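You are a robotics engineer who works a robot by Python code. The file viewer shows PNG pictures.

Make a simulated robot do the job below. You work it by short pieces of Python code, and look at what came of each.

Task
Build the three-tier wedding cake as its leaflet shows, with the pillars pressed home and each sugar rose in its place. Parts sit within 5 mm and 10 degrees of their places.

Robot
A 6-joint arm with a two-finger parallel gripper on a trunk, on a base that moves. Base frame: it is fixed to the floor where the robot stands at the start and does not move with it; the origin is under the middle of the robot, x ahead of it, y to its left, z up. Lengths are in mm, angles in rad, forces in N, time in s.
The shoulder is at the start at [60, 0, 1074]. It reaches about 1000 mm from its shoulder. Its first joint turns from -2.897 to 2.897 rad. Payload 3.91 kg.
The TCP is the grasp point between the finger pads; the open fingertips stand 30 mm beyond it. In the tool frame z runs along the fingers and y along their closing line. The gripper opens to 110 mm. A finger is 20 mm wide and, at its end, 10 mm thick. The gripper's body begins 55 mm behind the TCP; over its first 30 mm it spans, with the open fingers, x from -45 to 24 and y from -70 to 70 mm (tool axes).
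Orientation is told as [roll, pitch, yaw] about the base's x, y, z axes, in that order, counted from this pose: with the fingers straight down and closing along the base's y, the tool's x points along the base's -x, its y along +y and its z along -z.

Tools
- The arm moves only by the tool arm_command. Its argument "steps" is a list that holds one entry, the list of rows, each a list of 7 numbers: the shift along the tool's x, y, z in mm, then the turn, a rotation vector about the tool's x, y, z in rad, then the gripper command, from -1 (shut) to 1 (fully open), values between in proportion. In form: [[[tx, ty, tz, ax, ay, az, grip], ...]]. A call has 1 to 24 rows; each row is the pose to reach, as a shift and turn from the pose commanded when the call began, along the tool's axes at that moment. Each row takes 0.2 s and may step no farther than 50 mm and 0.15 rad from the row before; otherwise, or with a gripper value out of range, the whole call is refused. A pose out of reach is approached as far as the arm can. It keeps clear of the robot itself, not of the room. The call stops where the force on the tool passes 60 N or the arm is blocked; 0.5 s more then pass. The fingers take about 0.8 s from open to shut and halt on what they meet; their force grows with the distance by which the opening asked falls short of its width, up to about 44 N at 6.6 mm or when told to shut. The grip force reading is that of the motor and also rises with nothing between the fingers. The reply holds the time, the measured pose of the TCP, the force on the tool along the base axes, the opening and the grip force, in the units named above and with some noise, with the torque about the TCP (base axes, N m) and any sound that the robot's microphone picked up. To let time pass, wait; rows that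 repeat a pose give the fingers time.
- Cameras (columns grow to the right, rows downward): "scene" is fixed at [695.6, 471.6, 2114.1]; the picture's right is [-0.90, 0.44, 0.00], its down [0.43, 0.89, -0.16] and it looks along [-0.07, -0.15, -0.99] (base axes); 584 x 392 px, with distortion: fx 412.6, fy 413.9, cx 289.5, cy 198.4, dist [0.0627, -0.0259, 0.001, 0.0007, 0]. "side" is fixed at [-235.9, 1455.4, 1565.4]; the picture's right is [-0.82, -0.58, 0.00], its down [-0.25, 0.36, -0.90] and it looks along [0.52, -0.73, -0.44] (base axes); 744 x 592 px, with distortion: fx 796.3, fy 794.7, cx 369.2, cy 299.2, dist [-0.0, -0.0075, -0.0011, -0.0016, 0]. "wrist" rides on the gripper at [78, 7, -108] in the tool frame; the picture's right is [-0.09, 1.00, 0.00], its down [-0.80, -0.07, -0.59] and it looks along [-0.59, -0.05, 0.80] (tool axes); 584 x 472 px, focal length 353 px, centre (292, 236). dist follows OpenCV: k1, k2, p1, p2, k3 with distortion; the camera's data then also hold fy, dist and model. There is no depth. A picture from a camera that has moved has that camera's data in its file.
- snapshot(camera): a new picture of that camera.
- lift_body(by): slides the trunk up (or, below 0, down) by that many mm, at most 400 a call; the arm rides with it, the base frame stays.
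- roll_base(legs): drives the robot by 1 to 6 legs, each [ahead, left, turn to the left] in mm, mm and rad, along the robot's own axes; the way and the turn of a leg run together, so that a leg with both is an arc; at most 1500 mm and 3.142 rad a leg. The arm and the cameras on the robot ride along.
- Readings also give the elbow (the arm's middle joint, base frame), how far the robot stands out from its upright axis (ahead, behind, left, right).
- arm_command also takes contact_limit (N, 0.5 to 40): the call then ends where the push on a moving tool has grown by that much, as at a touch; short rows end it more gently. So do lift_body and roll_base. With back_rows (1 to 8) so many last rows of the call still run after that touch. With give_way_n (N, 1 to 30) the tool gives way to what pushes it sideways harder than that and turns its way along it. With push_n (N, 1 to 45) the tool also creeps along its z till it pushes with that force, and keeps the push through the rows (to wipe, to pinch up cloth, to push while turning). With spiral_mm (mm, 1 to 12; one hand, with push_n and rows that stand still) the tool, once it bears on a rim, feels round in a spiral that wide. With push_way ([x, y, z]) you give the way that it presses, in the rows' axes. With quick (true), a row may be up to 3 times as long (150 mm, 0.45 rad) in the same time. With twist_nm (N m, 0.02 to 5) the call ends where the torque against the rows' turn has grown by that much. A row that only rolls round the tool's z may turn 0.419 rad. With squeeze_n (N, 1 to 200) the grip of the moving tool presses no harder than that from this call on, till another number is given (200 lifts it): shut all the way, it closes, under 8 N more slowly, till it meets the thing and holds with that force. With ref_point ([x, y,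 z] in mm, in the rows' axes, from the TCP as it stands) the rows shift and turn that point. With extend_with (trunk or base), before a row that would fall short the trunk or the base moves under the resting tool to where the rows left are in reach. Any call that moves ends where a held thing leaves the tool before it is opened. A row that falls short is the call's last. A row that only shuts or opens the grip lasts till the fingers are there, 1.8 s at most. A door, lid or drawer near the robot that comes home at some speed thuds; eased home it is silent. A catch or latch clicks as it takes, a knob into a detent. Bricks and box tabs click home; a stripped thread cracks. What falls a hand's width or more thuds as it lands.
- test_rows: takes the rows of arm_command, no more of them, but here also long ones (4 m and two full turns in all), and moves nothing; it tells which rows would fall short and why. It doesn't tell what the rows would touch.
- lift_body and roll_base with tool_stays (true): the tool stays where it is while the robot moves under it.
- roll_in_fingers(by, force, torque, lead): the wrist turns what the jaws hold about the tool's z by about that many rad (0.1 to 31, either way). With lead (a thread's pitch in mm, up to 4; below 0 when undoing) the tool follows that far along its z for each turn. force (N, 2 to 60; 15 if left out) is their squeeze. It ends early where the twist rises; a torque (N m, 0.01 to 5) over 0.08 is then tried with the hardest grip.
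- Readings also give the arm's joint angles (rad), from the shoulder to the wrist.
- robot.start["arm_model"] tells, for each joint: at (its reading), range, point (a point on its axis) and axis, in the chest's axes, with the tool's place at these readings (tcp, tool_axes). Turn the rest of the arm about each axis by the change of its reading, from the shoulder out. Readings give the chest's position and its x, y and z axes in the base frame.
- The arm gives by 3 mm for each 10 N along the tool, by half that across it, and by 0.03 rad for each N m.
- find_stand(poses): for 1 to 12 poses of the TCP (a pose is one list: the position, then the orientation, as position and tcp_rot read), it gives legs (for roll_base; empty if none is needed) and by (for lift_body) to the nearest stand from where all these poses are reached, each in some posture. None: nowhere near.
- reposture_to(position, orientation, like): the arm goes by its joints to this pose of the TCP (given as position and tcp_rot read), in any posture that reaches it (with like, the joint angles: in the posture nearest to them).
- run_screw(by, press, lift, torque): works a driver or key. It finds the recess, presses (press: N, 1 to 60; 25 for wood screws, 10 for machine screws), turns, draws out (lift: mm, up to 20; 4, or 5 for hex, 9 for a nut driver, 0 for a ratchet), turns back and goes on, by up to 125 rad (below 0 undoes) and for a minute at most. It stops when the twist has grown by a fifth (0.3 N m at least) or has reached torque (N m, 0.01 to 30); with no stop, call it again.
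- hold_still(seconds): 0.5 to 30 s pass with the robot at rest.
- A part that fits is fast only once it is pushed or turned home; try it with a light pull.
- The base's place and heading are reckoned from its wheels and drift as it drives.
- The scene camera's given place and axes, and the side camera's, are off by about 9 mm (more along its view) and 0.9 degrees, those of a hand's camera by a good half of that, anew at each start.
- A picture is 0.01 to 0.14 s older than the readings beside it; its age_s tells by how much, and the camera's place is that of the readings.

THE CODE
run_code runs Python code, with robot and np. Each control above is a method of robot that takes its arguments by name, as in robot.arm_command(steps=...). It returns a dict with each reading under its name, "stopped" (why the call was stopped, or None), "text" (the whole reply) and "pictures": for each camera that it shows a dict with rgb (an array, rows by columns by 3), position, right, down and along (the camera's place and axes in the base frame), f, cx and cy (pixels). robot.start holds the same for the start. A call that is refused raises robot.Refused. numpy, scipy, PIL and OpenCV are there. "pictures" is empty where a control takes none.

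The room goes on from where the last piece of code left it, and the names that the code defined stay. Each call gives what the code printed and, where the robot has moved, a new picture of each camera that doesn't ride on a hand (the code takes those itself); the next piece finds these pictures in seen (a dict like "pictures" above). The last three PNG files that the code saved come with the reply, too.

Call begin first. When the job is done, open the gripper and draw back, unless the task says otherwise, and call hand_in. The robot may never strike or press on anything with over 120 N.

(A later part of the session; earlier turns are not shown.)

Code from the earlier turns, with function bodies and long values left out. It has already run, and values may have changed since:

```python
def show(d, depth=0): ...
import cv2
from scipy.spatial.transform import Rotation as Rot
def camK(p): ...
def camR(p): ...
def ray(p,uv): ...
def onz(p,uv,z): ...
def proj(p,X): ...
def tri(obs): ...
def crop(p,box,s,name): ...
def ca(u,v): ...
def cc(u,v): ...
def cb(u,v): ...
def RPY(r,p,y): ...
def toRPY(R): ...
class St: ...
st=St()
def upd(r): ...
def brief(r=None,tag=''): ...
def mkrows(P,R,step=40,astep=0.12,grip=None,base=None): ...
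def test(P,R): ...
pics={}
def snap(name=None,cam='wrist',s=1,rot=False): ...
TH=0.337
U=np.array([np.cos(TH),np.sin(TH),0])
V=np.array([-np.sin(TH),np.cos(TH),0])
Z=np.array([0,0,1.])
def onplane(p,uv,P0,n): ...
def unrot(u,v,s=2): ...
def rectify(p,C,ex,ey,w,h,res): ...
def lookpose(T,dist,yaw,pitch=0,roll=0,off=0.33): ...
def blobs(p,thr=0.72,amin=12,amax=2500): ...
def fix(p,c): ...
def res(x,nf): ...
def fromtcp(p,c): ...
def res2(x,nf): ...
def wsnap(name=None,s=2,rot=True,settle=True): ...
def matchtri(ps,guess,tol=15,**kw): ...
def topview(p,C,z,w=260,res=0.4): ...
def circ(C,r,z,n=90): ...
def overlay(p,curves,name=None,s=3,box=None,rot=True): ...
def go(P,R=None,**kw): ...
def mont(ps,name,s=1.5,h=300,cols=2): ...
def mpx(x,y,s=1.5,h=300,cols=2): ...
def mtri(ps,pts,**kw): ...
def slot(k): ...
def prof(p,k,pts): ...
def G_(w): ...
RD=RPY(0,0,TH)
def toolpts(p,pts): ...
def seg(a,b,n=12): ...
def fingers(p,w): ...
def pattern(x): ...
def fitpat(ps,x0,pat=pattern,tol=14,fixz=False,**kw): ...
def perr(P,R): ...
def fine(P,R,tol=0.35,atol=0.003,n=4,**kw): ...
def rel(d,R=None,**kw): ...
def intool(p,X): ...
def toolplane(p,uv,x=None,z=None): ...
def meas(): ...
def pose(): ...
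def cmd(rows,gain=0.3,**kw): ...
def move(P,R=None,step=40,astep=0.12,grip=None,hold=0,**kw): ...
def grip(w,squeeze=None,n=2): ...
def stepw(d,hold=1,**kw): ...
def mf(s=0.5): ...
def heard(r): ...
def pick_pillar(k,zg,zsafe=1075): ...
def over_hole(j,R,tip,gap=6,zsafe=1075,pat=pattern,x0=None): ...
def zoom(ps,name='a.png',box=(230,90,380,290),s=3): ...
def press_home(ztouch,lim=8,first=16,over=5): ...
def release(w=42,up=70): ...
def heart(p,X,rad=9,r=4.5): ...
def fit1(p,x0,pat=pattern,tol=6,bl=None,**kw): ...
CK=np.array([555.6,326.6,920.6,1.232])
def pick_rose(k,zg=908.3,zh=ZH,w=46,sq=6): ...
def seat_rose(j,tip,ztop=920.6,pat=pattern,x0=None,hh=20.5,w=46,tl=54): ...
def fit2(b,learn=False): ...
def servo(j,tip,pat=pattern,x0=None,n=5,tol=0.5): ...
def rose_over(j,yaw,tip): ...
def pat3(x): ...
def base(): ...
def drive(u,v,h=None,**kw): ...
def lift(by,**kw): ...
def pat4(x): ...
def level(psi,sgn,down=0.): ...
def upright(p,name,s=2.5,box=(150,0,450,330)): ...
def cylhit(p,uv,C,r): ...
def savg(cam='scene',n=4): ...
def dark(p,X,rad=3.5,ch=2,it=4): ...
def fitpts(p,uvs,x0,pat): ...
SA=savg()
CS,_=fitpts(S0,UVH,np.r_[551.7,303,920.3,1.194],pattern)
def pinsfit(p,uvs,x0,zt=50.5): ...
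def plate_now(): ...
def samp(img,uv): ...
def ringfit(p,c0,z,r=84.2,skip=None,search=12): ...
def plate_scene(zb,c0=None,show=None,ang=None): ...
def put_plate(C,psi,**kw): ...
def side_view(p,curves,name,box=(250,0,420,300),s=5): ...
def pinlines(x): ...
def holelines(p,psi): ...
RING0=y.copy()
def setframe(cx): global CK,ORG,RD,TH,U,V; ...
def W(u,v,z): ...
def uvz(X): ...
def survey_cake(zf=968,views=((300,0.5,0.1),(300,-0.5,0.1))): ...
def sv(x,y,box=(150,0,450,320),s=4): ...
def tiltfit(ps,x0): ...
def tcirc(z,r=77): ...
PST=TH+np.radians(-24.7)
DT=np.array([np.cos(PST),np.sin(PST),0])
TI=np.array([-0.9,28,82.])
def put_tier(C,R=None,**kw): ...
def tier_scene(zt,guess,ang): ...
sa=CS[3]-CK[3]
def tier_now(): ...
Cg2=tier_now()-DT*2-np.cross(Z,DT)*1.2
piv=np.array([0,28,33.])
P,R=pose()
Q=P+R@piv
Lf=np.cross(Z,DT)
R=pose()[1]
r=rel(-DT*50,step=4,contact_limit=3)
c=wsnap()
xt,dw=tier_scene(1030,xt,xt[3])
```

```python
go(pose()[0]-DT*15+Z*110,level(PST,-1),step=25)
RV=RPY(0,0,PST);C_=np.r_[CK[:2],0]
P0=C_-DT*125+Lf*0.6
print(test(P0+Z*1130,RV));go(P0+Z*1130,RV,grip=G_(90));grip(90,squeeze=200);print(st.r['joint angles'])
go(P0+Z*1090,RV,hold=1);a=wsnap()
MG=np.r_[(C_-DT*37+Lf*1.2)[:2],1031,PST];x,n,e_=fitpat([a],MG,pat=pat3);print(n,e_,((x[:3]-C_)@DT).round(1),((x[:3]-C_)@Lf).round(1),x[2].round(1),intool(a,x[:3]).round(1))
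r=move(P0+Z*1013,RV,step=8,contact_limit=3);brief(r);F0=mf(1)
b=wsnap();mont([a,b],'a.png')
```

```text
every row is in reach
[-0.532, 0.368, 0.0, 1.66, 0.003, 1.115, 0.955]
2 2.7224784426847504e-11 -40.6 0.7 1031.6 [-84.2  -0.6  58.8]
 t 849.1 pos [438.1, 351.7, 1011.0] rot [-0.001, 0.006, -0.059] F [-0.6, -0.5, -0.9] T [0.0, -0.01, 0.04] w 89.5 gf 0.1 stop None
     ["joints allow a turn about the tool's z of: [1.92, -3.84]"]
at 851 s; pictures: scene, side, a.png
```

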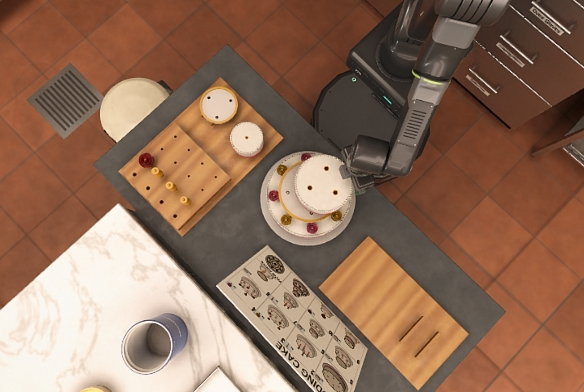

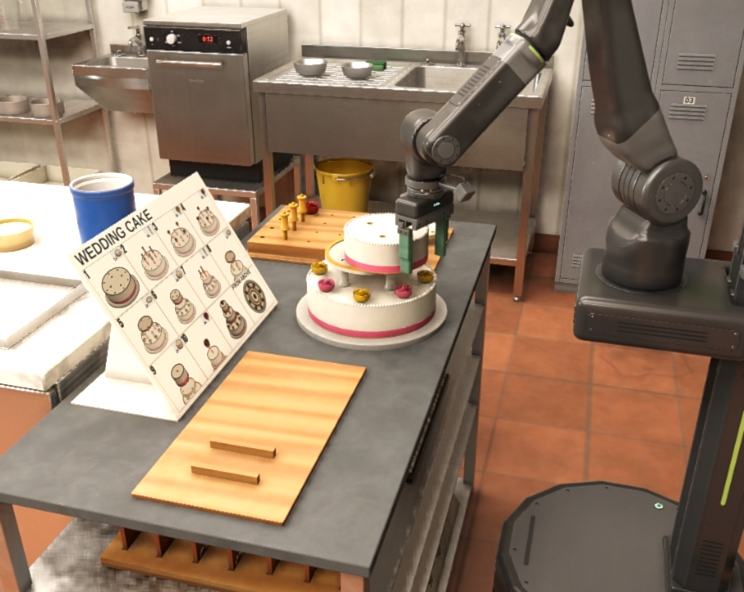

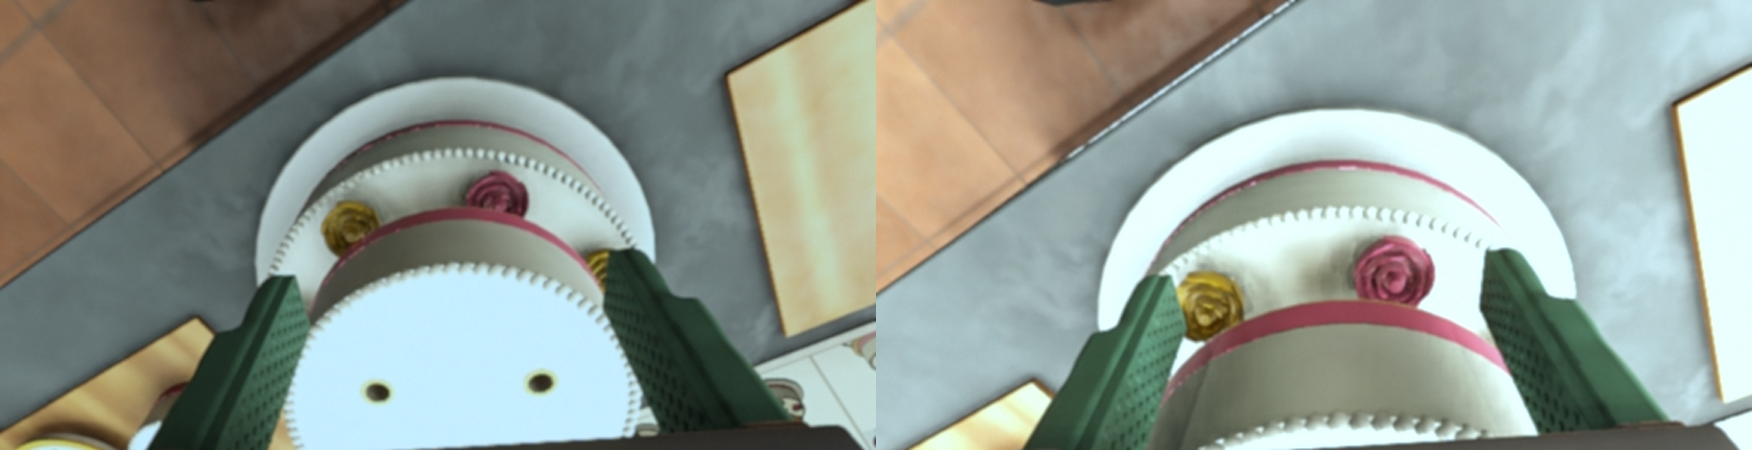

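```python
for s_ in (110,98,86):
    r=move(C_-DT*s_+Lf*0.3+Z*1013,RV,step=1.5,contact_limit=9);f=np.array(r['force'])-F0
    print(s_,(f@DT).round(1),(f@Lf).round(1),f[2].round(1),r['stopped'],heard(r))
    if r['stopped']: break
p=savg();q=dict(p);q['rgb']=p['rgb'].astype(np.uint8);crop(q,(245,125,385,255),6,'b.png')
b=wsnap('T7',s=1.6)
```

```text
110 -2.6 -0.1 0.7 None []
98 -2.7 -0.8 1.4 None []
86 -2.7 0.7 -0.8 None []
at 858 s; pictures: scene, side, b.png, T7.png
```

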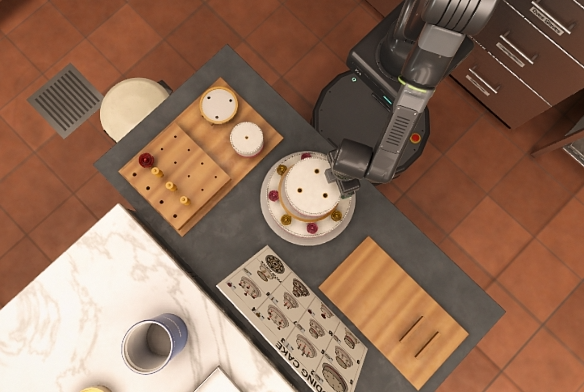

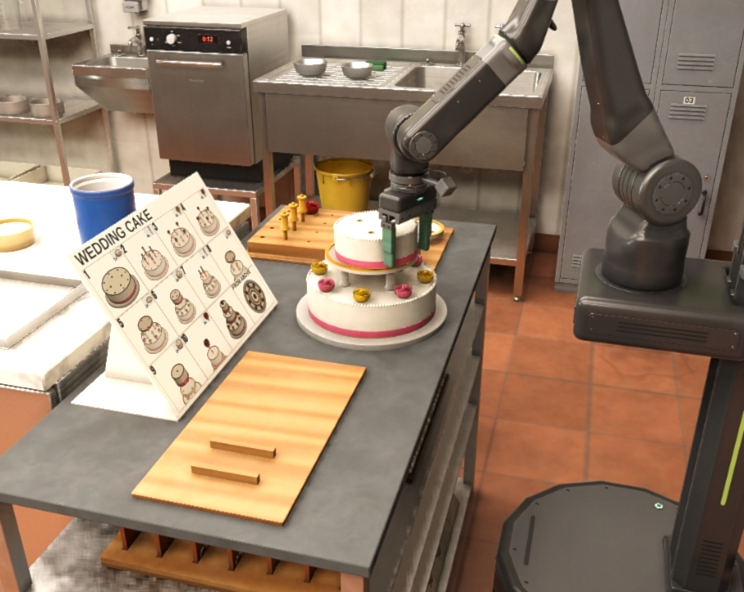

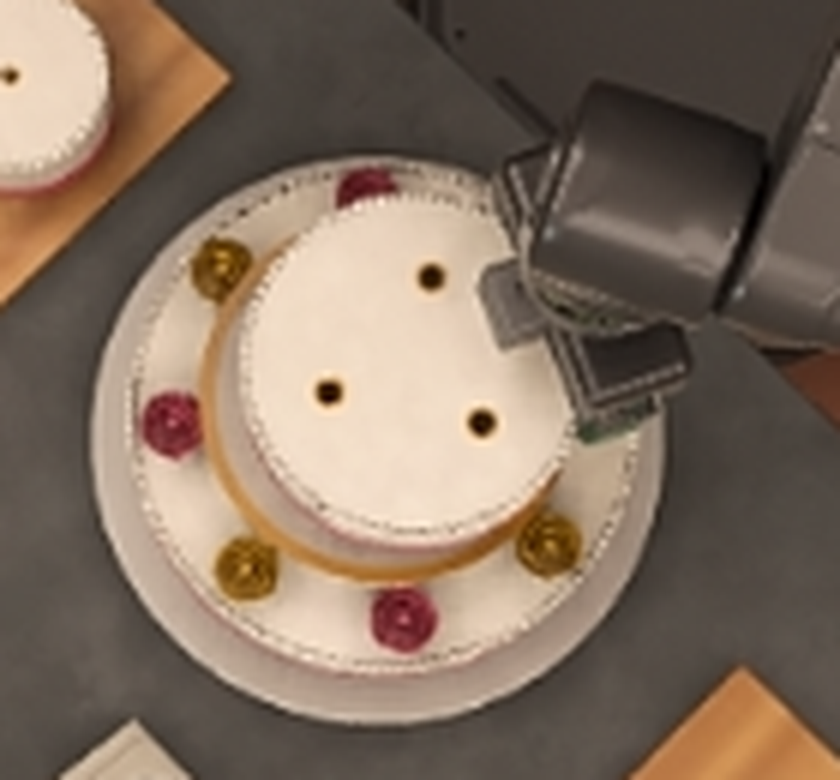

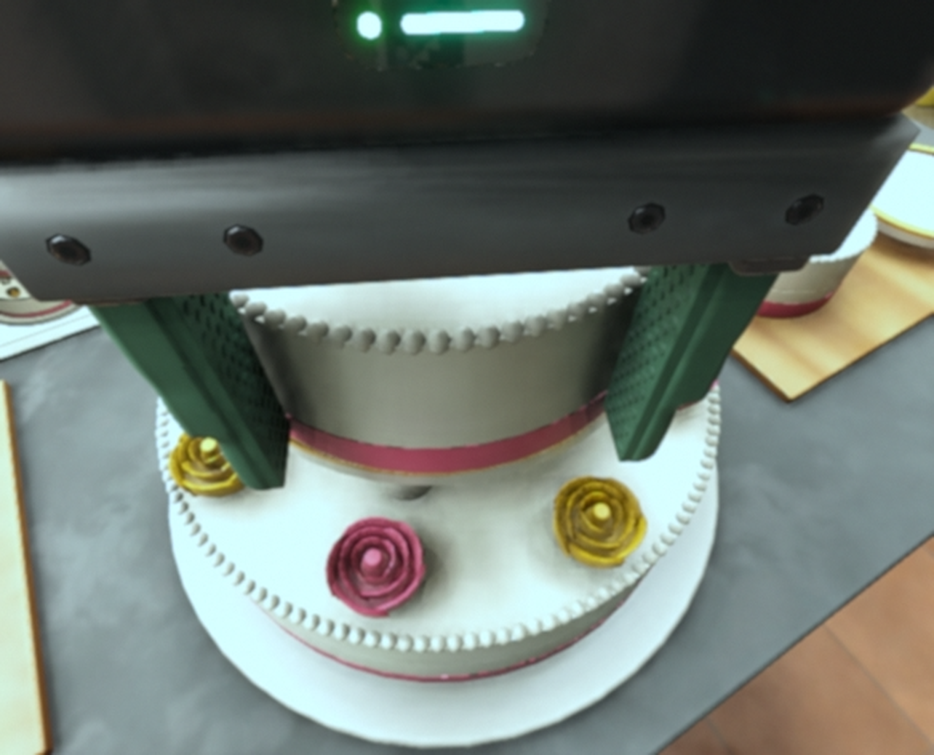

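```python
xt=np.r_[RING0[:2]-10*np.array([np.cos(PST+sa),np.sin(PST+sa)]),1028,xt[3]]
xt,dw=tier_scene(1028.5,xt,xt[3])
for k in range(8):
    al,le=dw@DT,dw@Lf
    if al>-0.7: break
    stp=min(4,-al) if al<-3 else -al*0.9
    r=rel(DT*stp-Lf*le*0.4,RV,step=1,hold=1,contact_limit=7);f=mf()-F0
    print('   F',(f@DT).round(1),(f@Lf).round(1),f[2].round(1),r['stopped'],heard(r))
    xt,dw=tier_scene(1027.5,xt,xt[3])
    if r['stopped']: break
b=wsnap('T7',s=1.6)
```

```text
tier-plate along -9.9 left -0.6 turn from pillar 14.0 rms 0.08
   F -2.4 -1.6 0.4 None []
tier-plate along -6.8 left 0.1 turn from pillar 14.0 rms 0.11
   F -3.0 -0.4 0.8 None []
tier-plate along -2.4 left 0.1 turn from pillar 14.1 rms 0.08
   F -3.1 0.3 0.5 None []
tier-plate along -1.0 left 0.7 turn from pillar 14.3 rms 0.07
   F -2.7 0.1 -0.3 None []
tier-plate along -0.2 left 0.4 turn from pillar 14.2 rms 0.04
at 865 s; pictures: scene, side, T7.png
```

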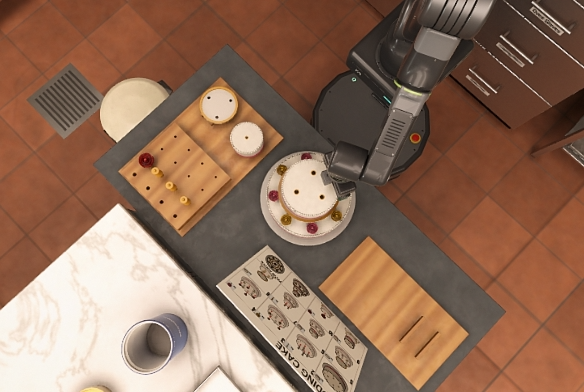

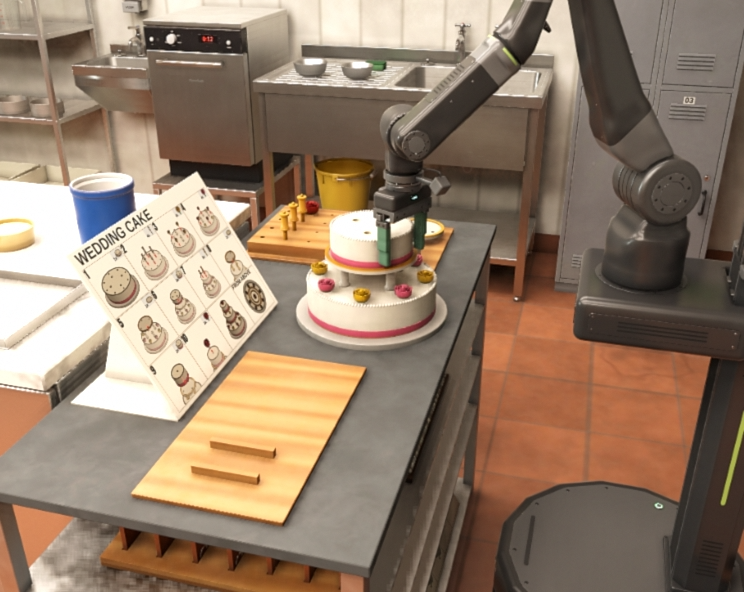

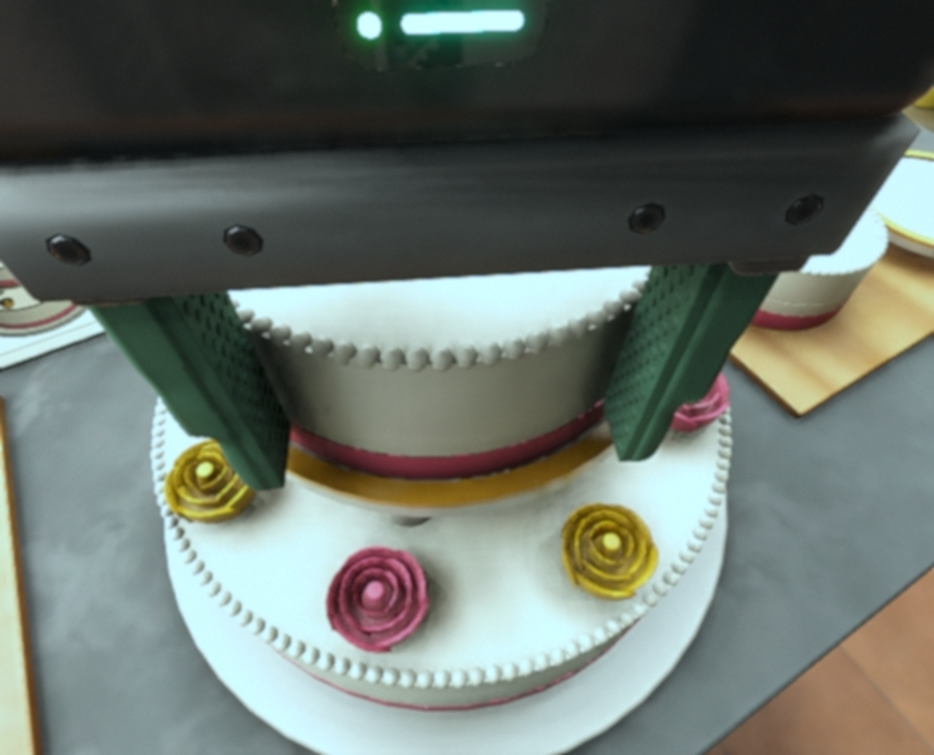

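```python
rel(-DT*10,RV,step=4);rel([0,0,110],RV,step=25)
go(W(600,60,1180),RD)
xt,dw=tier_scene(1027.5,xt,xt[3])
drive(135,-185,TH)
MG=np.r_[CK[:2],1028,PST-0.014];cs=[]
for d,y,p in [(300,0.6,0.15),(260,-0.6,0.15),(260,1.8,0.15)]:
    P,R=lookpose(MG[:3],d,TH+y,p,off=0.33);go(P,R);move(P,R,hold=1);cs.append(wsnap())
xs=[]
for p in cs:
    x,n,e_=fitpat([p],MG,pat=pat3,tol=25);xs.append(x);print(x.round(3),n,round(e_,2),tiltfit([p],x))
MX3=np.mean(xs,0);mont(cs,'a.png')
```

```text
tier-plate along -0.2 left 0.4 turn from pillar 14.3 rms 0.03
base [ 136.1 -180.9    0. ] 0.365 None []
[ 5.594470e+02  3.449940e+02  1.026624e+03 -6.400000e-02] 3 0.02 (array([ 634.5,  120.7, 1026.1]), array([-24.79,   0.61,  -0.96]), np.float64(0.0))
[ 5.602400e+02  3.462320e+02  1.027313e+03 -6.700000e-02] 3 0.03 (array([ 635.7,  121.6, 1027.2]), array([-25.01,  -0.06,  -0.24]), np.float64(0.0))
[ 5.598420e+02  3.467850e+02  1.027491e+03 -6.800000e-02] 3 0.03 (array([ 635.4,  122.2, 1027.4]), array([-25.1 ,   0.24,  -0.61]), np.float64(0.0))
at 882 s; pictures: scene, side, a.png
```

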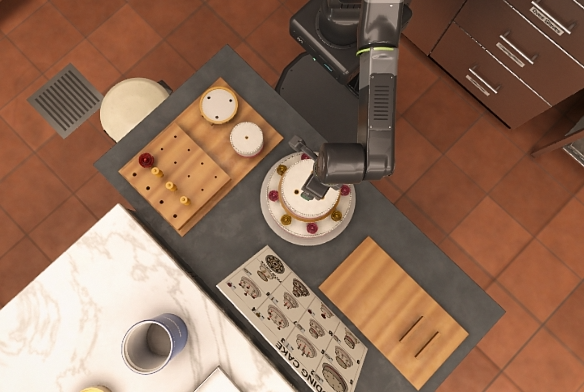

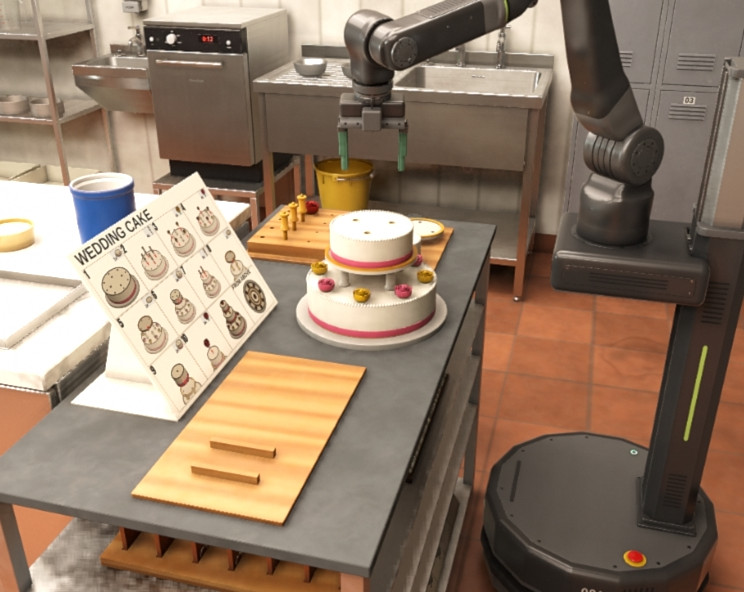

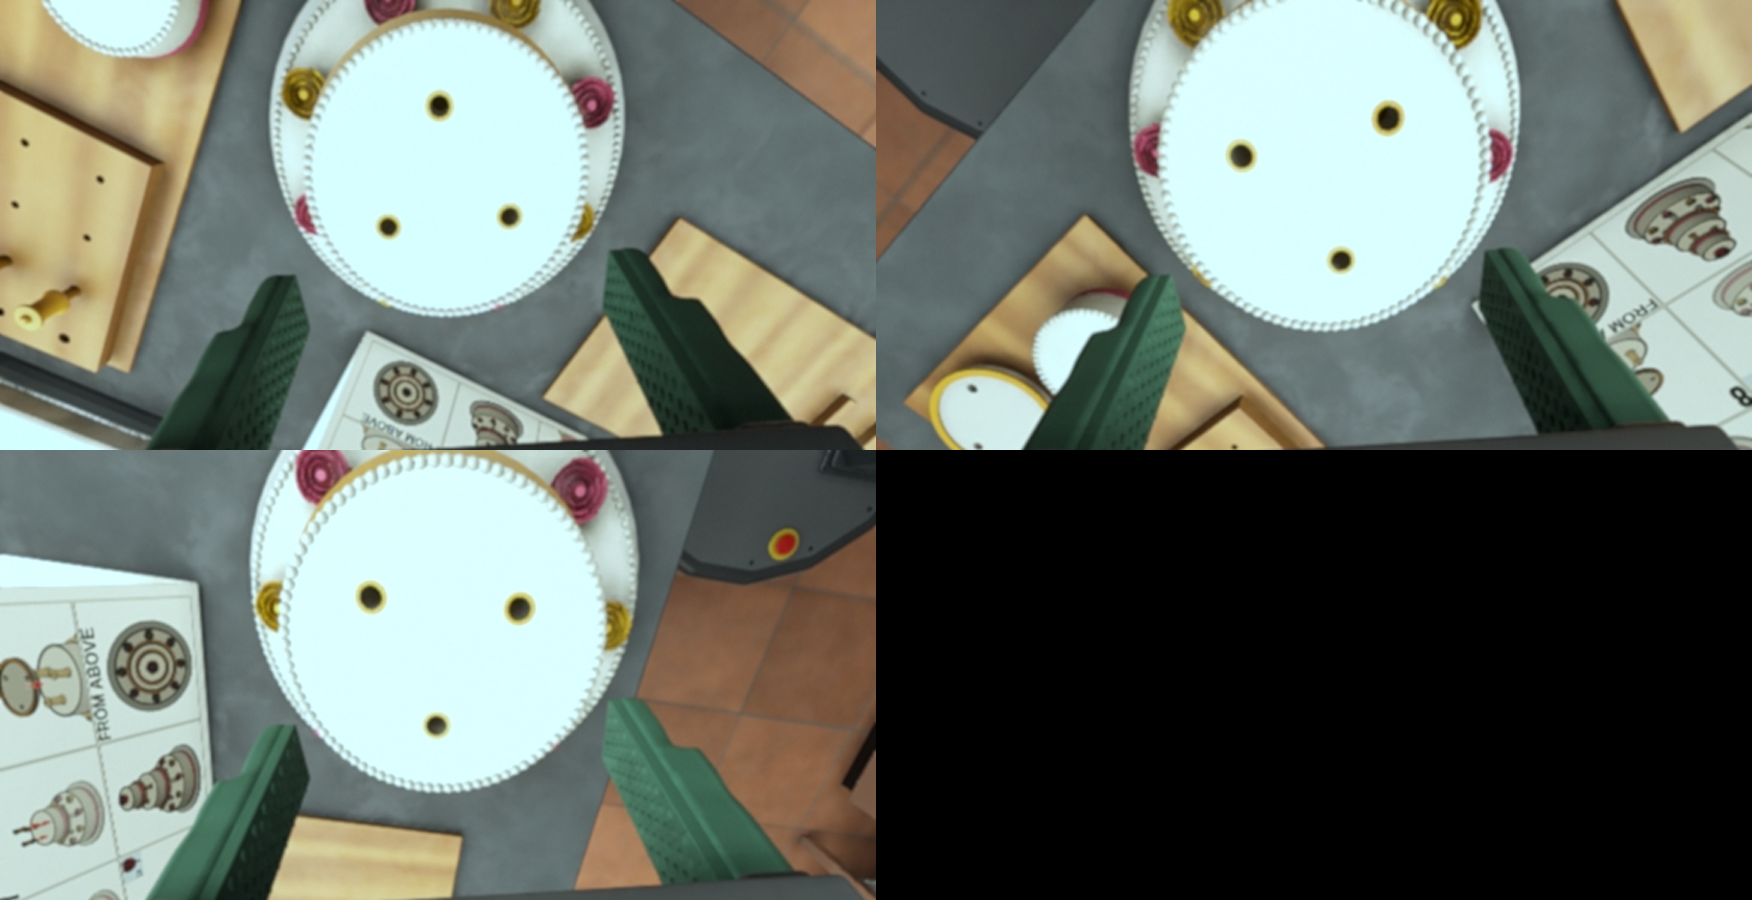

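```python
setframe(np.r_[MX3[:2],919,MX3[3]+np.radians(75.7)]);print(np.degrees(TH),uvz(base()[0]))
yaw0=TH+0.35;RV=RPY(0,0,yaw0);C_=np.r_[MX3[:2],0]
go(C_+Z*1130,RV,grip=1);go(C_+Z*1085,RV,hold=1);a=wsnap();x,n,e_=fitpat([a],MX3,pat=pat3);print(n,intool(a,x[:3]).round(1))
C_=np.r_[x[:2],0]
go(C_+Z*1066,RV,step=10,hold=1)
def mT(n=3): 
    rs=[upd(robot.hold_still(seconds=0.5)) for _ in range(n)];R=pose()[1]
    return (R.T@np.mean([r['mean force'] for r in rs],0)).round(1),(R.T@np.mean([r['wrist_torque'] for r in rs],0)).round(2)
print(mT())
r=move(C_+Z*1050,RV,step=1,contact_limit=3);brief(r)
r=rel([0,0,-2.5],step=1,hold=1);print(pose()[0],mT())
```

```text
21.11816510826316 [ 137.4 -185.3    0. ]
3 [ 1.4  0.7 57.8]
(array([-0.1, -0.1, -0.1]), array([-0.01,  0.01, -0.01]))
 t 892.2 pos [557.0, 345.1, 1055.0] rot [0.004, 0.001, 0.714] F [0.0, -0.7, 0.2] T [0.01, -0.01, 0.01] w 109.6 gf 0.1 stop stopped in row 12: the force on the tool changed by as much as was asked; the commanded pose now lies on the row's line, as far along as the tool got
     ["joints allow a turn about the tool's z of: [2.618, -3.316]", "stopped in row 12: the force on the tool changed by as much as was asked; the commanded pose now lies on the row's line, as far along as the tool got"]
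[ 557.   345.1 1052.5] (array([-0.7,  0.3, -4.3]), array([-0.  , -0.  ,  0.06]))
at 895 s; pictures: scene, side
```

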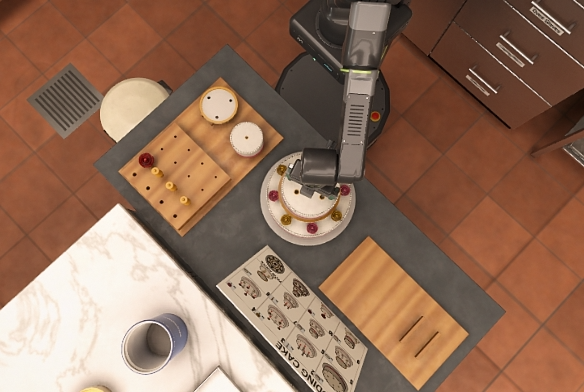

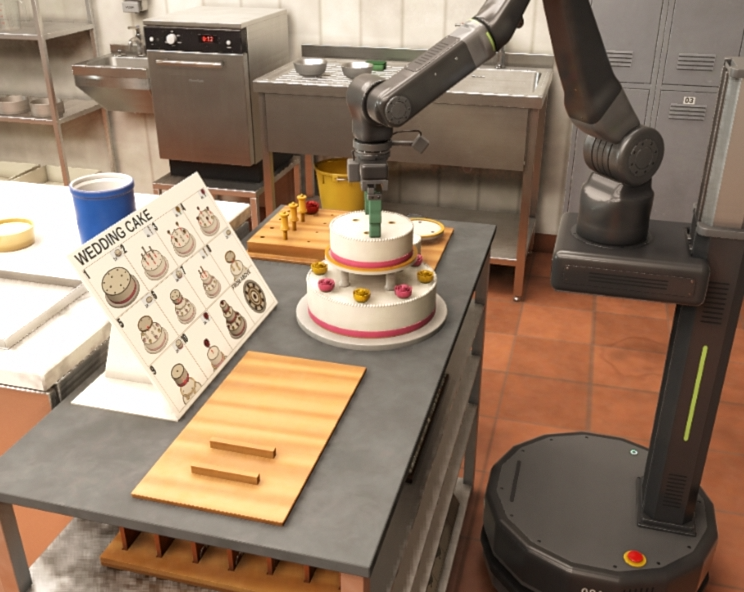

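```python
def tier_tool(x0):
    a=wsnap();x,n,e_=fitpat([a],x0,pat=pat3,tol=12);return x,n,a
def yawnow(): return toRPY(pose()[1])[2]
r=rel([0,0,-1.8],step=1,hold=1);print(mT())
x,n,a=tier_tool(MX3);rel0=x[3]-yawnow();print(n,np.degrees(x[3]-TH).round(1),intool(a,x[:3]).round(1))
def twist(dy,**kw):
    P,R=pose();return move(P,Rot.from_rotvec([0,0,dy]).as_matrix()@R,astep=0.02,hold=1,**kw)
r=twist(np.radians(6),twist_nm=1.2);print(r['stopped'],mT())
x0=x.copy();x0[3]+=0.05;x,n,a=tier_tool(x0);print(n,np.degrees(x[3]-TH).round(1),'slip',np.degrees(x[3]-yawnow()-rel0).round(1),intool(a,x[:3]).round(1))
```

```text
(array([-0.5,  0. , -8.6]), array([0.03, 0.03, 0.07]))
3 -25.1 [-0.7 -0.3 27.6]
None (array([ 0.6, -0.4, -9.1]), array([-0.01,  0.05,  0.28]))
3 -23.9 slip -4.7 [-0.4 -0.2 27.5]
at 901 s; pictures: scene, side
```

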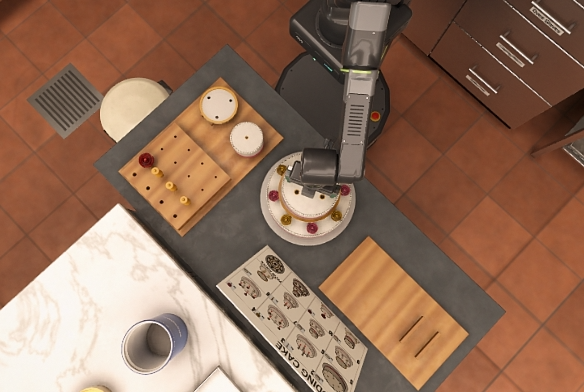

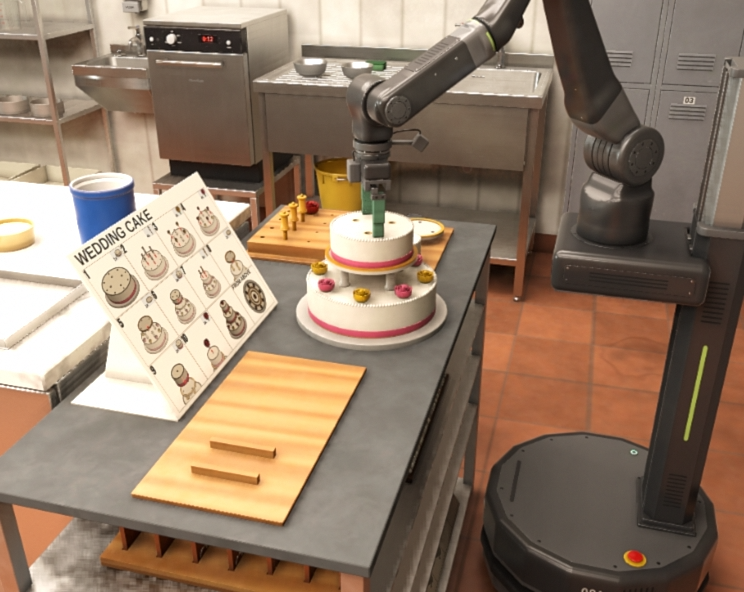

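```python
r=rel([0,0,-2.8],step=1,hold=1);print(mT())
x,n,a=tier_tool(x);rel0=x[3]-yawnow();a0=x[3]
for k in range(2):
    P,R=pose();r=move(P,Rot.from_rotvec([0,0,np.radians(3)]).as_matrix()@R,astep=0.012,twist_nm=1.2);print(r['stopped'],r['force'],r['wrist_torque'])
    x,n,a=tier_tool(x);print(n,np.degrees(x[3]-TH).round(1),'slip',np.degrees(x[3]-yawnow()-rel0).round(1),intool(a,x[:3]).round(1))
```

```text
(array([  1.3,  -0.1, -15.6]), array([-0.  ,  0.09,  0.24]))
None [0.1, -1.6, 16.3] [0.05, 0.23, -0.69]
3 -21.8 slip -0.9 [-0.1 -0.3 27.6]
None [-2.1, 3.0, 14.4] [-0.01, 0.03, -0.62]
3 -20.1 slip -2.2 [-0.2 -0.3 27.6]
at 907 s; pictures: scene, side
```

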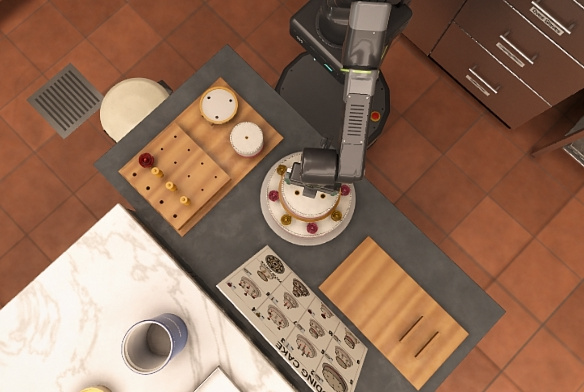

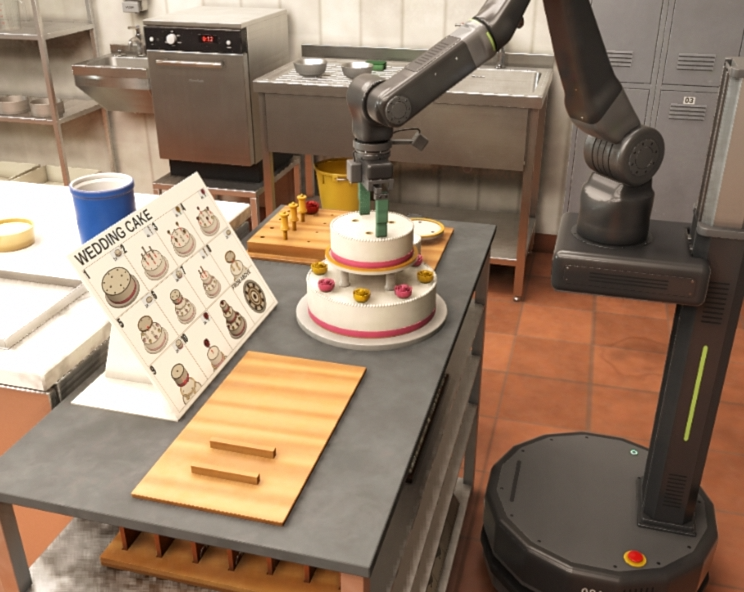

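```python
def rose_px(p,ids=(4,5,10,11,6)):
    out=[]
    for i in ids:
        uv,w=dark(p,pattern(CS)[i]+Z*16,rad=6.5,ch=2 if i%2 else 1,it=3);out.append(uv)
    return np.array(out)
def base_moved():
    p=savg(n=3);a=SA['rgb'][222:246,285:335].mean(2).astype(np.float32);b=p['rgb'][222:246,285:335].mean(2).astype(np.float32)
    w=np.eye(2,3,dtype=np.float32);cc,w=cv2.findTransformECC(a,b,w,cv2.MOTION_TRANSLATION);return (w[:,2]*2.9).round(2),round(cc,3)
print('base shift mm',base_moved())
target=np.radians(5.8)
for k in range(14):
    need=target-(x[3]-TH)
    if need<np.radians(0.4): break
    dy=min(np.radians(6),need*1.2)
    P,R=pose();r=move(P,Rot.from_rotvec([0,0,dy]).as_matrix()@R,astep=0.015,twist_nm=1.2)
    x0=x.copy();x0[3]+=dy*0.65;x,n,a=tier_tool(x0);print(r['stopped'],r['force'],r['wrist_torque'][2],n,np.degrees(x[3]-TH).round(1),intool(a,x[:3]).round(1))
    if r['stopped'] or n<2 or np.linalg.norm(intool(a,x[:3])[:2])>3: break
print('base shift mm',base_moved())
```

```text
base shift mm (array([-0.14,  0.41], dtype=float32), 0.972)
None [-0.2, -1.0, 15.4] -0.69 3 -18.1 [-0.1 -0.2 27.6]
None [0.5, 0.2, 15.2] -0.67 3 -15.1 [ 0.  -0.3 27.7]
None [-0.4, 1.1, 15.4] -0.64 3 -9.2 [ 0.  -0.3 27.6]
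None [-0.7, -1.1, 16.2] -0.67 3 -3.2 [ 0.1 -0.3 27.5]
None [0.9, -1.2, 15.0] -0.65 3 2.7 [ 0.1 -0.3 27.5]
None [-0.2, -0.4, 13.3] -0.54 3 6.4 [ 0.1 -0.3 27.4]
base shift mm (array([-0.26,  0.42], dtype=float32), 0.972)
at 920 s; pictures: scene, side
```

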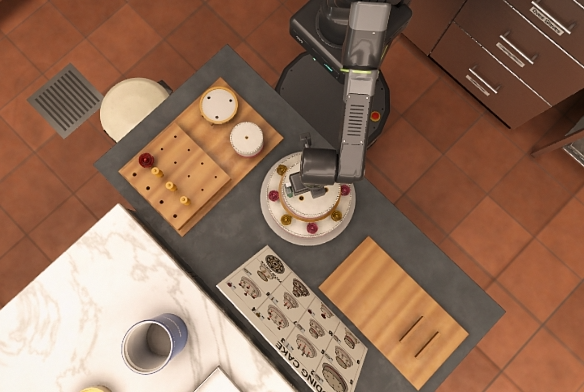

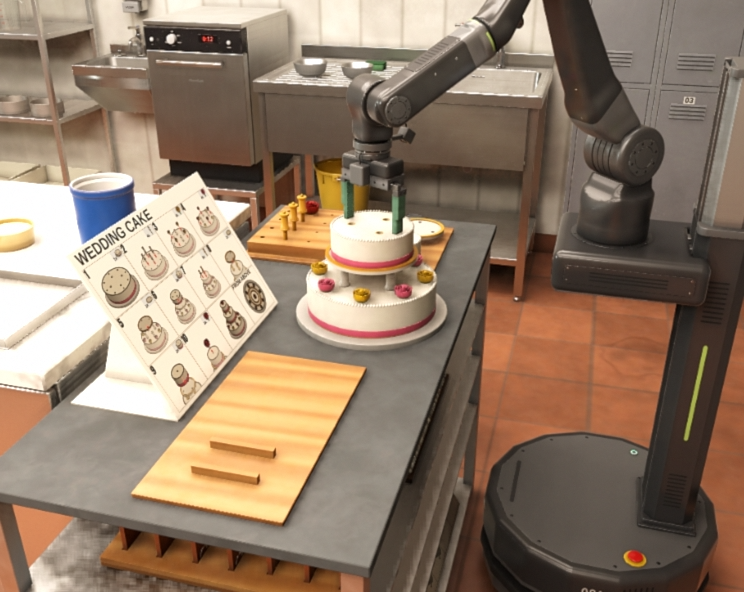

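```python
twist(np.radians(-0.7));rel([0,0,8],step=2);rel([0,0,80],step=20)
a=wsnap();MX3,n,e_=fitpat([a],x,pat=pat3);print(MX3.round(2),n,np.degrees(MX3[3]-TH))
go(W(800,-120,1140),RD)
xt[3]+=np.radians(31);xt,dw=tier_scene(1027.5,xt,xt[3]);print(np.degrees(xt[3]-CS[3]))
# rack grid: carry over from the earlier stand through the cake's pose
CK2=np.array([555.6,326.6,920.6,1.232])
def carry(X):
    d=np.array(X,float)-np.r_[CK2[:2],0];return Rot.from_rotvec([0,0,CK[3]-CK2[3]]).apply(d)+np.r_[CK[:2],0]
V0=np.array([-np.sin(0.337),np.cos(0.337),0])
slot_old=slot
def slot(k): return carry(slot_old(k)-2*V0)+SOFF
SOFF=np.zeros(3);OFFW=np.zeros(3)
go(slot('g3')+Z*1050,RD,grip=G_(45));go(slot('g3')+Z*990,RD,hold=1);a=wsnap('K9',s=1.6)
ds=[]
for q in blobs(a,thr=0.6):
    X=onz(a,q[:2],874)
    for k in [r_+str(i) for r_ in 'pyw' for i in range(4)]:
        d=X-slot(k)-Z*874
        if np.linalg.norm(d)<14: print(k,(d@U).round(1),(d@V).round(1));ds.append(d)
```

```text
[5.58380e+02 3.46450e+02 1.02786e+03 4.60000e-01] 3 5.366232869136036
tier-plate along -1.5 left 0.3 turn from pillar 14.5 rms 0.02
-45.5134300277698
y3 0.5 1.6
y2 0.3 1.9
y1 0.1 2.4
w3 0.7 1.4
w1 0.1 1.7
w0 -0.2 2.2
at 929 s; pictures: scene, side, K9.png
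```

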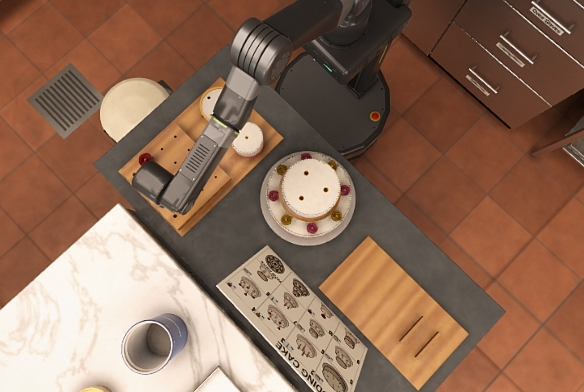

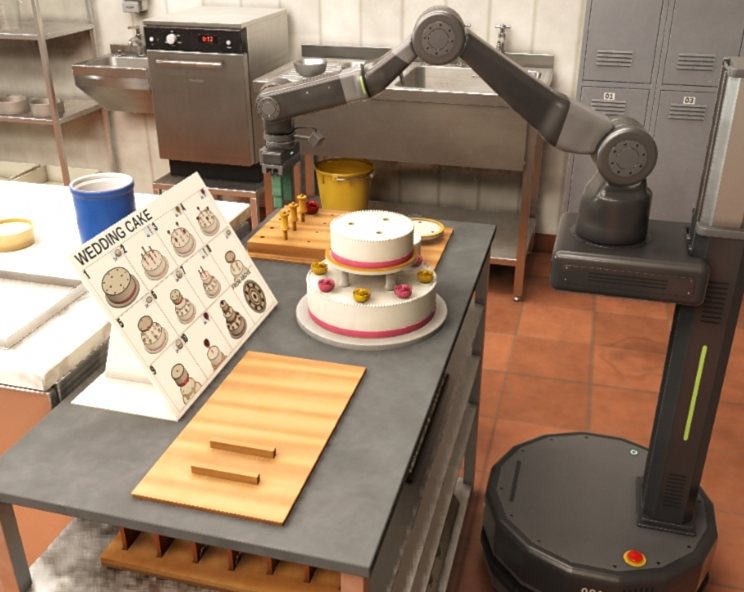

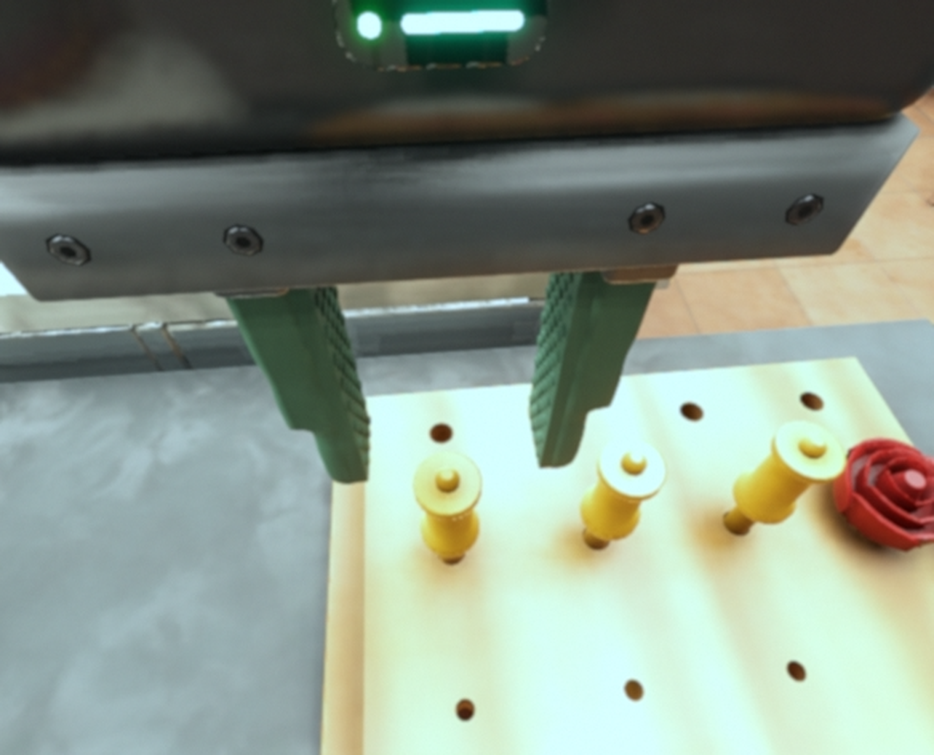

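```python
SOFF=np.r_[np.mean(ds,0)[:2],0]
def rack_offset(a):
    ds=[]
    for q in blobs(a,thr=0.6):
        X=onz(a,q[:2],874)
        for k in [r_+str(i) for r_ in 'pyw' for i in range(4)]:
            d=X-slot(k)-Z*874
            if np.linalg.norm(d)<7: ds.append(d)
    return np.r_[np.mean(ds,0)[:2],0] if ds else np.zeros(3)
def pick_gold(k,zg=930.3):
    t=slot(k);p=pose()[0]
    if np.linalg.norm((p-t)[:2])>130:
        go(np.r_[p[:2],max(p[2],1150)]);go(W(800,-120,1140),RD,grip=G_(45))
    go(t+Z*1030,RD,grip=G_(45));go(t+Z*985,RD,hold=1)
    a=wsnap();d=rack_offset(a);t=t+d;print(k,'offset',d.round(1))
    r=move(t+Z*zg,RD,step=20,contact_limit=6)
    if r['stopped']: brief(r);raise RuntimeError('touch')
    a=wsnap()
    r=grip(0,squeeze=30,n=3);print('grip',r['gripper_width'],r['force'],pose()[0].round(1))
    r=rel([0,0,58],step=10,contact_limit=12)
    if r['stopped']: brief(r);raise RuntimeError('stuck')
    b=wsnap()
    hs=[intool(b,onz(b,q[:2],874)) for q in blobs(b,thr=0.6)]
    hs=[h for h in hs if np.linalg.norm(h[:2])<6];print('rack hole in tool',np.round(hs,2))
    go(t+Z*1040,RD);go(W(800,-100,1165),RD)
    return a,b,(hs[0] if hs else None)
done3=set()
def servo3(j,tip,n=4,tol=0.55):
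    for k in range(n):
        b=wsnap();bl=[q for q in blobs(b) if not any(np.linalg.norm(onz(b,q[:2],MX3[2])-pat3(MX3)[i])<25 for i in done3)]
        x,m,e=fit1(b,MX3,pat3,bl=bl,tol=8);d=intool(b,pat3(x)[j])-tip
        print('  servo',d.round(2),m,round(e,2))
        if np.linalg.norm(d[:2])<tol or k==n-1 or not m: break
        rel(pose()[1]@np.r_[d[:2]*0.8,0],hold=1)
    return b,d
def gold_over(j,yaw,tip):
    R=RPY(0,0,yaw);t=pat3(MX3)[j]-R@tip
    go(np.r_[t[:2],1165],R);go(t+Z*30,R,step=15,hold=1)
    b,d=servo3(j,tip,tol=0.7)
    rel(-Z*(d[2]-4),step=6,hold=1)
    c,d=servo3(j,tip,tol=0.6,n=3)
    return b,c,d
a,b,h=pick_gold('g3')
tip=np.array([h[0],-0.3,78.5]) if h is not None else np.array([0.6,-0.3,78.5])
b2,c,d=gold_over(0,MX3[3],tip)
zoom([a,b,b2,c])
```

```text
g3 offset [ 1.1 -0.2  0. ]
grip 21.0 [-0.6, -0.2, 0.8] [899.5 223.5 930.6]
rack hole in tool [[  0.4   -1.09 114.83]]
  servo [ 0.89 -0.92 30.01] [2] 0.0
  servo [-0.13 -0.17 30.02] [2] 0.0
  servo [0.34 0.18 4.96] [1, 2] 0.12
at 949 s; pictures: scene, side, a.png
```

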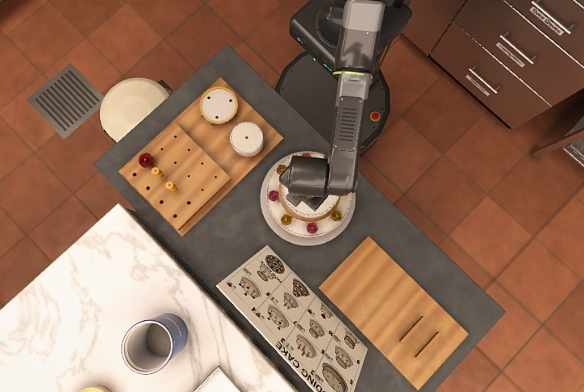

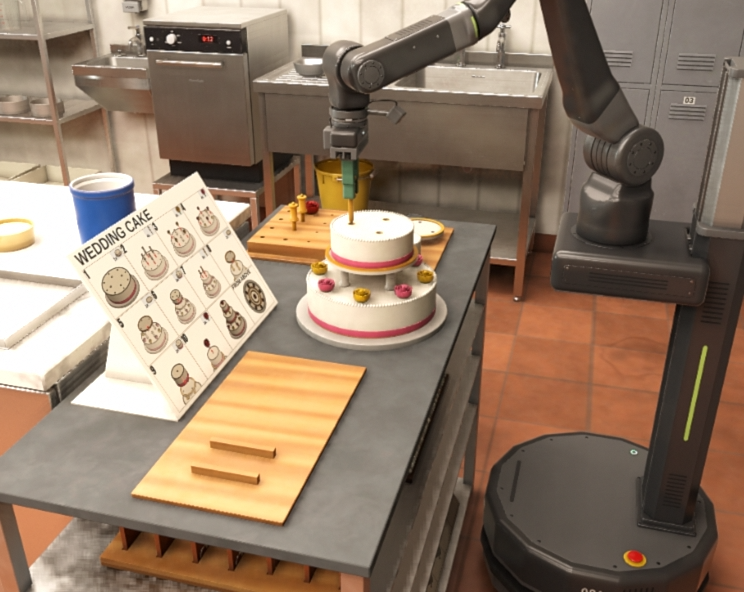

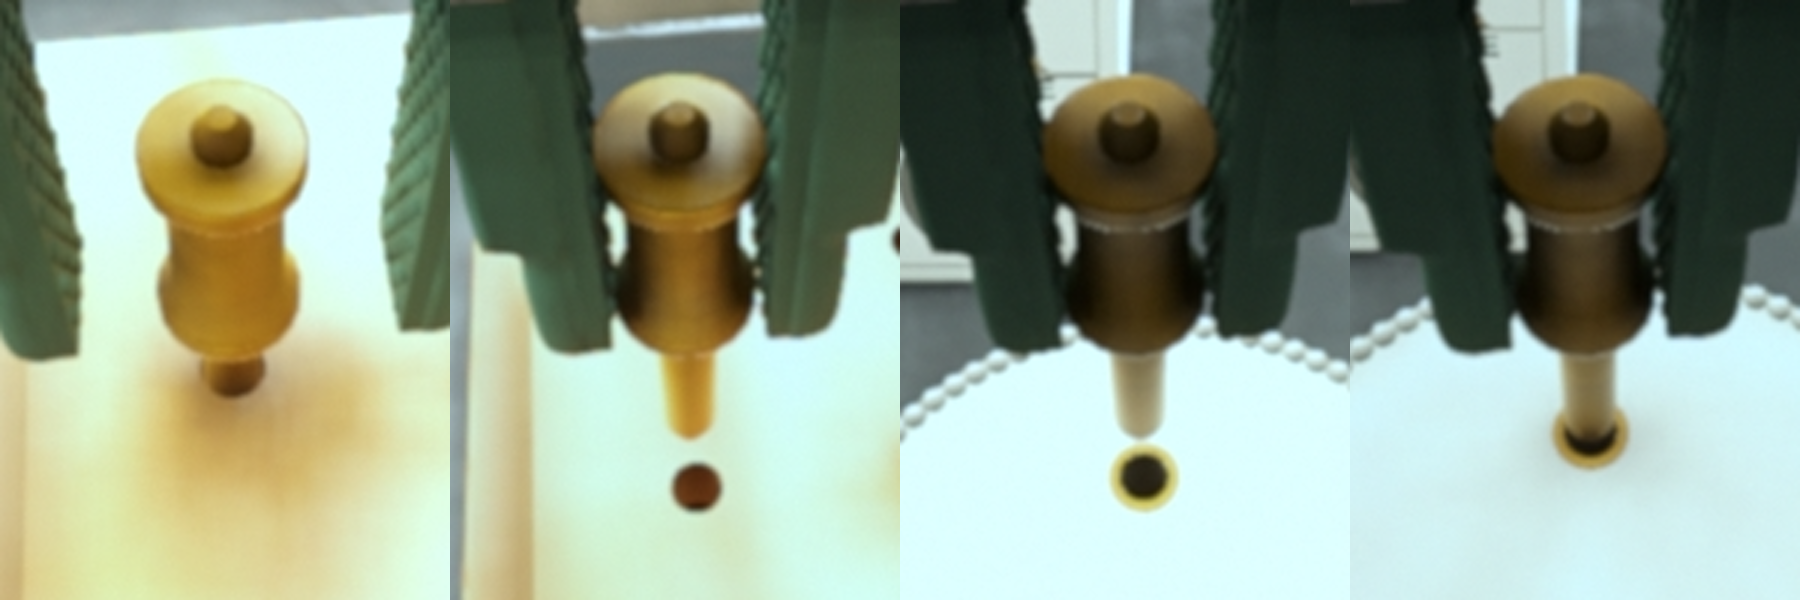

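```python
h=press_home(1058,lim=7)
assert any('snap' in s for s in h)
release(up=90);done3.add(0)
def gold_over(j,yaw,tip,gap=42):
    R=RPY(0,0,yaw);t=pat3(MX3)[j]-R@tip
    go(np.r_[t[:2],1165],R);go(t+Z*gap,R,step=15,hold=1)
    b,d=servo3(j,tip,tol=0.6)
    rel(-Z*(d[2]-4),step=8,hold=1)
    c,d=servo3(j,tip,tol=0.6,n=3) if len(done3)<2 else (wsnap(),d)
    return b,c,d
a,b,h=pick_gold('g2')
tip=np.array([h[0],-0.3,78.5]) if h is not None else np.array([0.6,-0.3,78.5])
b2,c2,d=gold_over(1,MX3[3]+np.radians(120),tip)
zoom([a,b,b2,c2])
```

```text
home z [592.2, 364.3, 1057.4] ['heard: snap'] [-0.2, -2.2, 0.0] True
g2 offset [-0.1 -1.2  0. ]
grip 20.6 [0.1, 0.1, 0.3] [922.3 167.4 930.2]
rack hole in tool [[ -0.99   0.27 113.53]]
  servo [-0.69 -1.07 41.9 ] [2, 1] 0.07
  servo [-0.33 -0.46 42.08] [2, 1] 0.11
  servo [0.54 1.16 3.42] [2] 0.0
  servo [0.57 0.54 3.48] [2] 0.0
  servo [-0.35  0.05  3.32] [2] 0.0
at 986 s; pictures: scene, side, a.png
```

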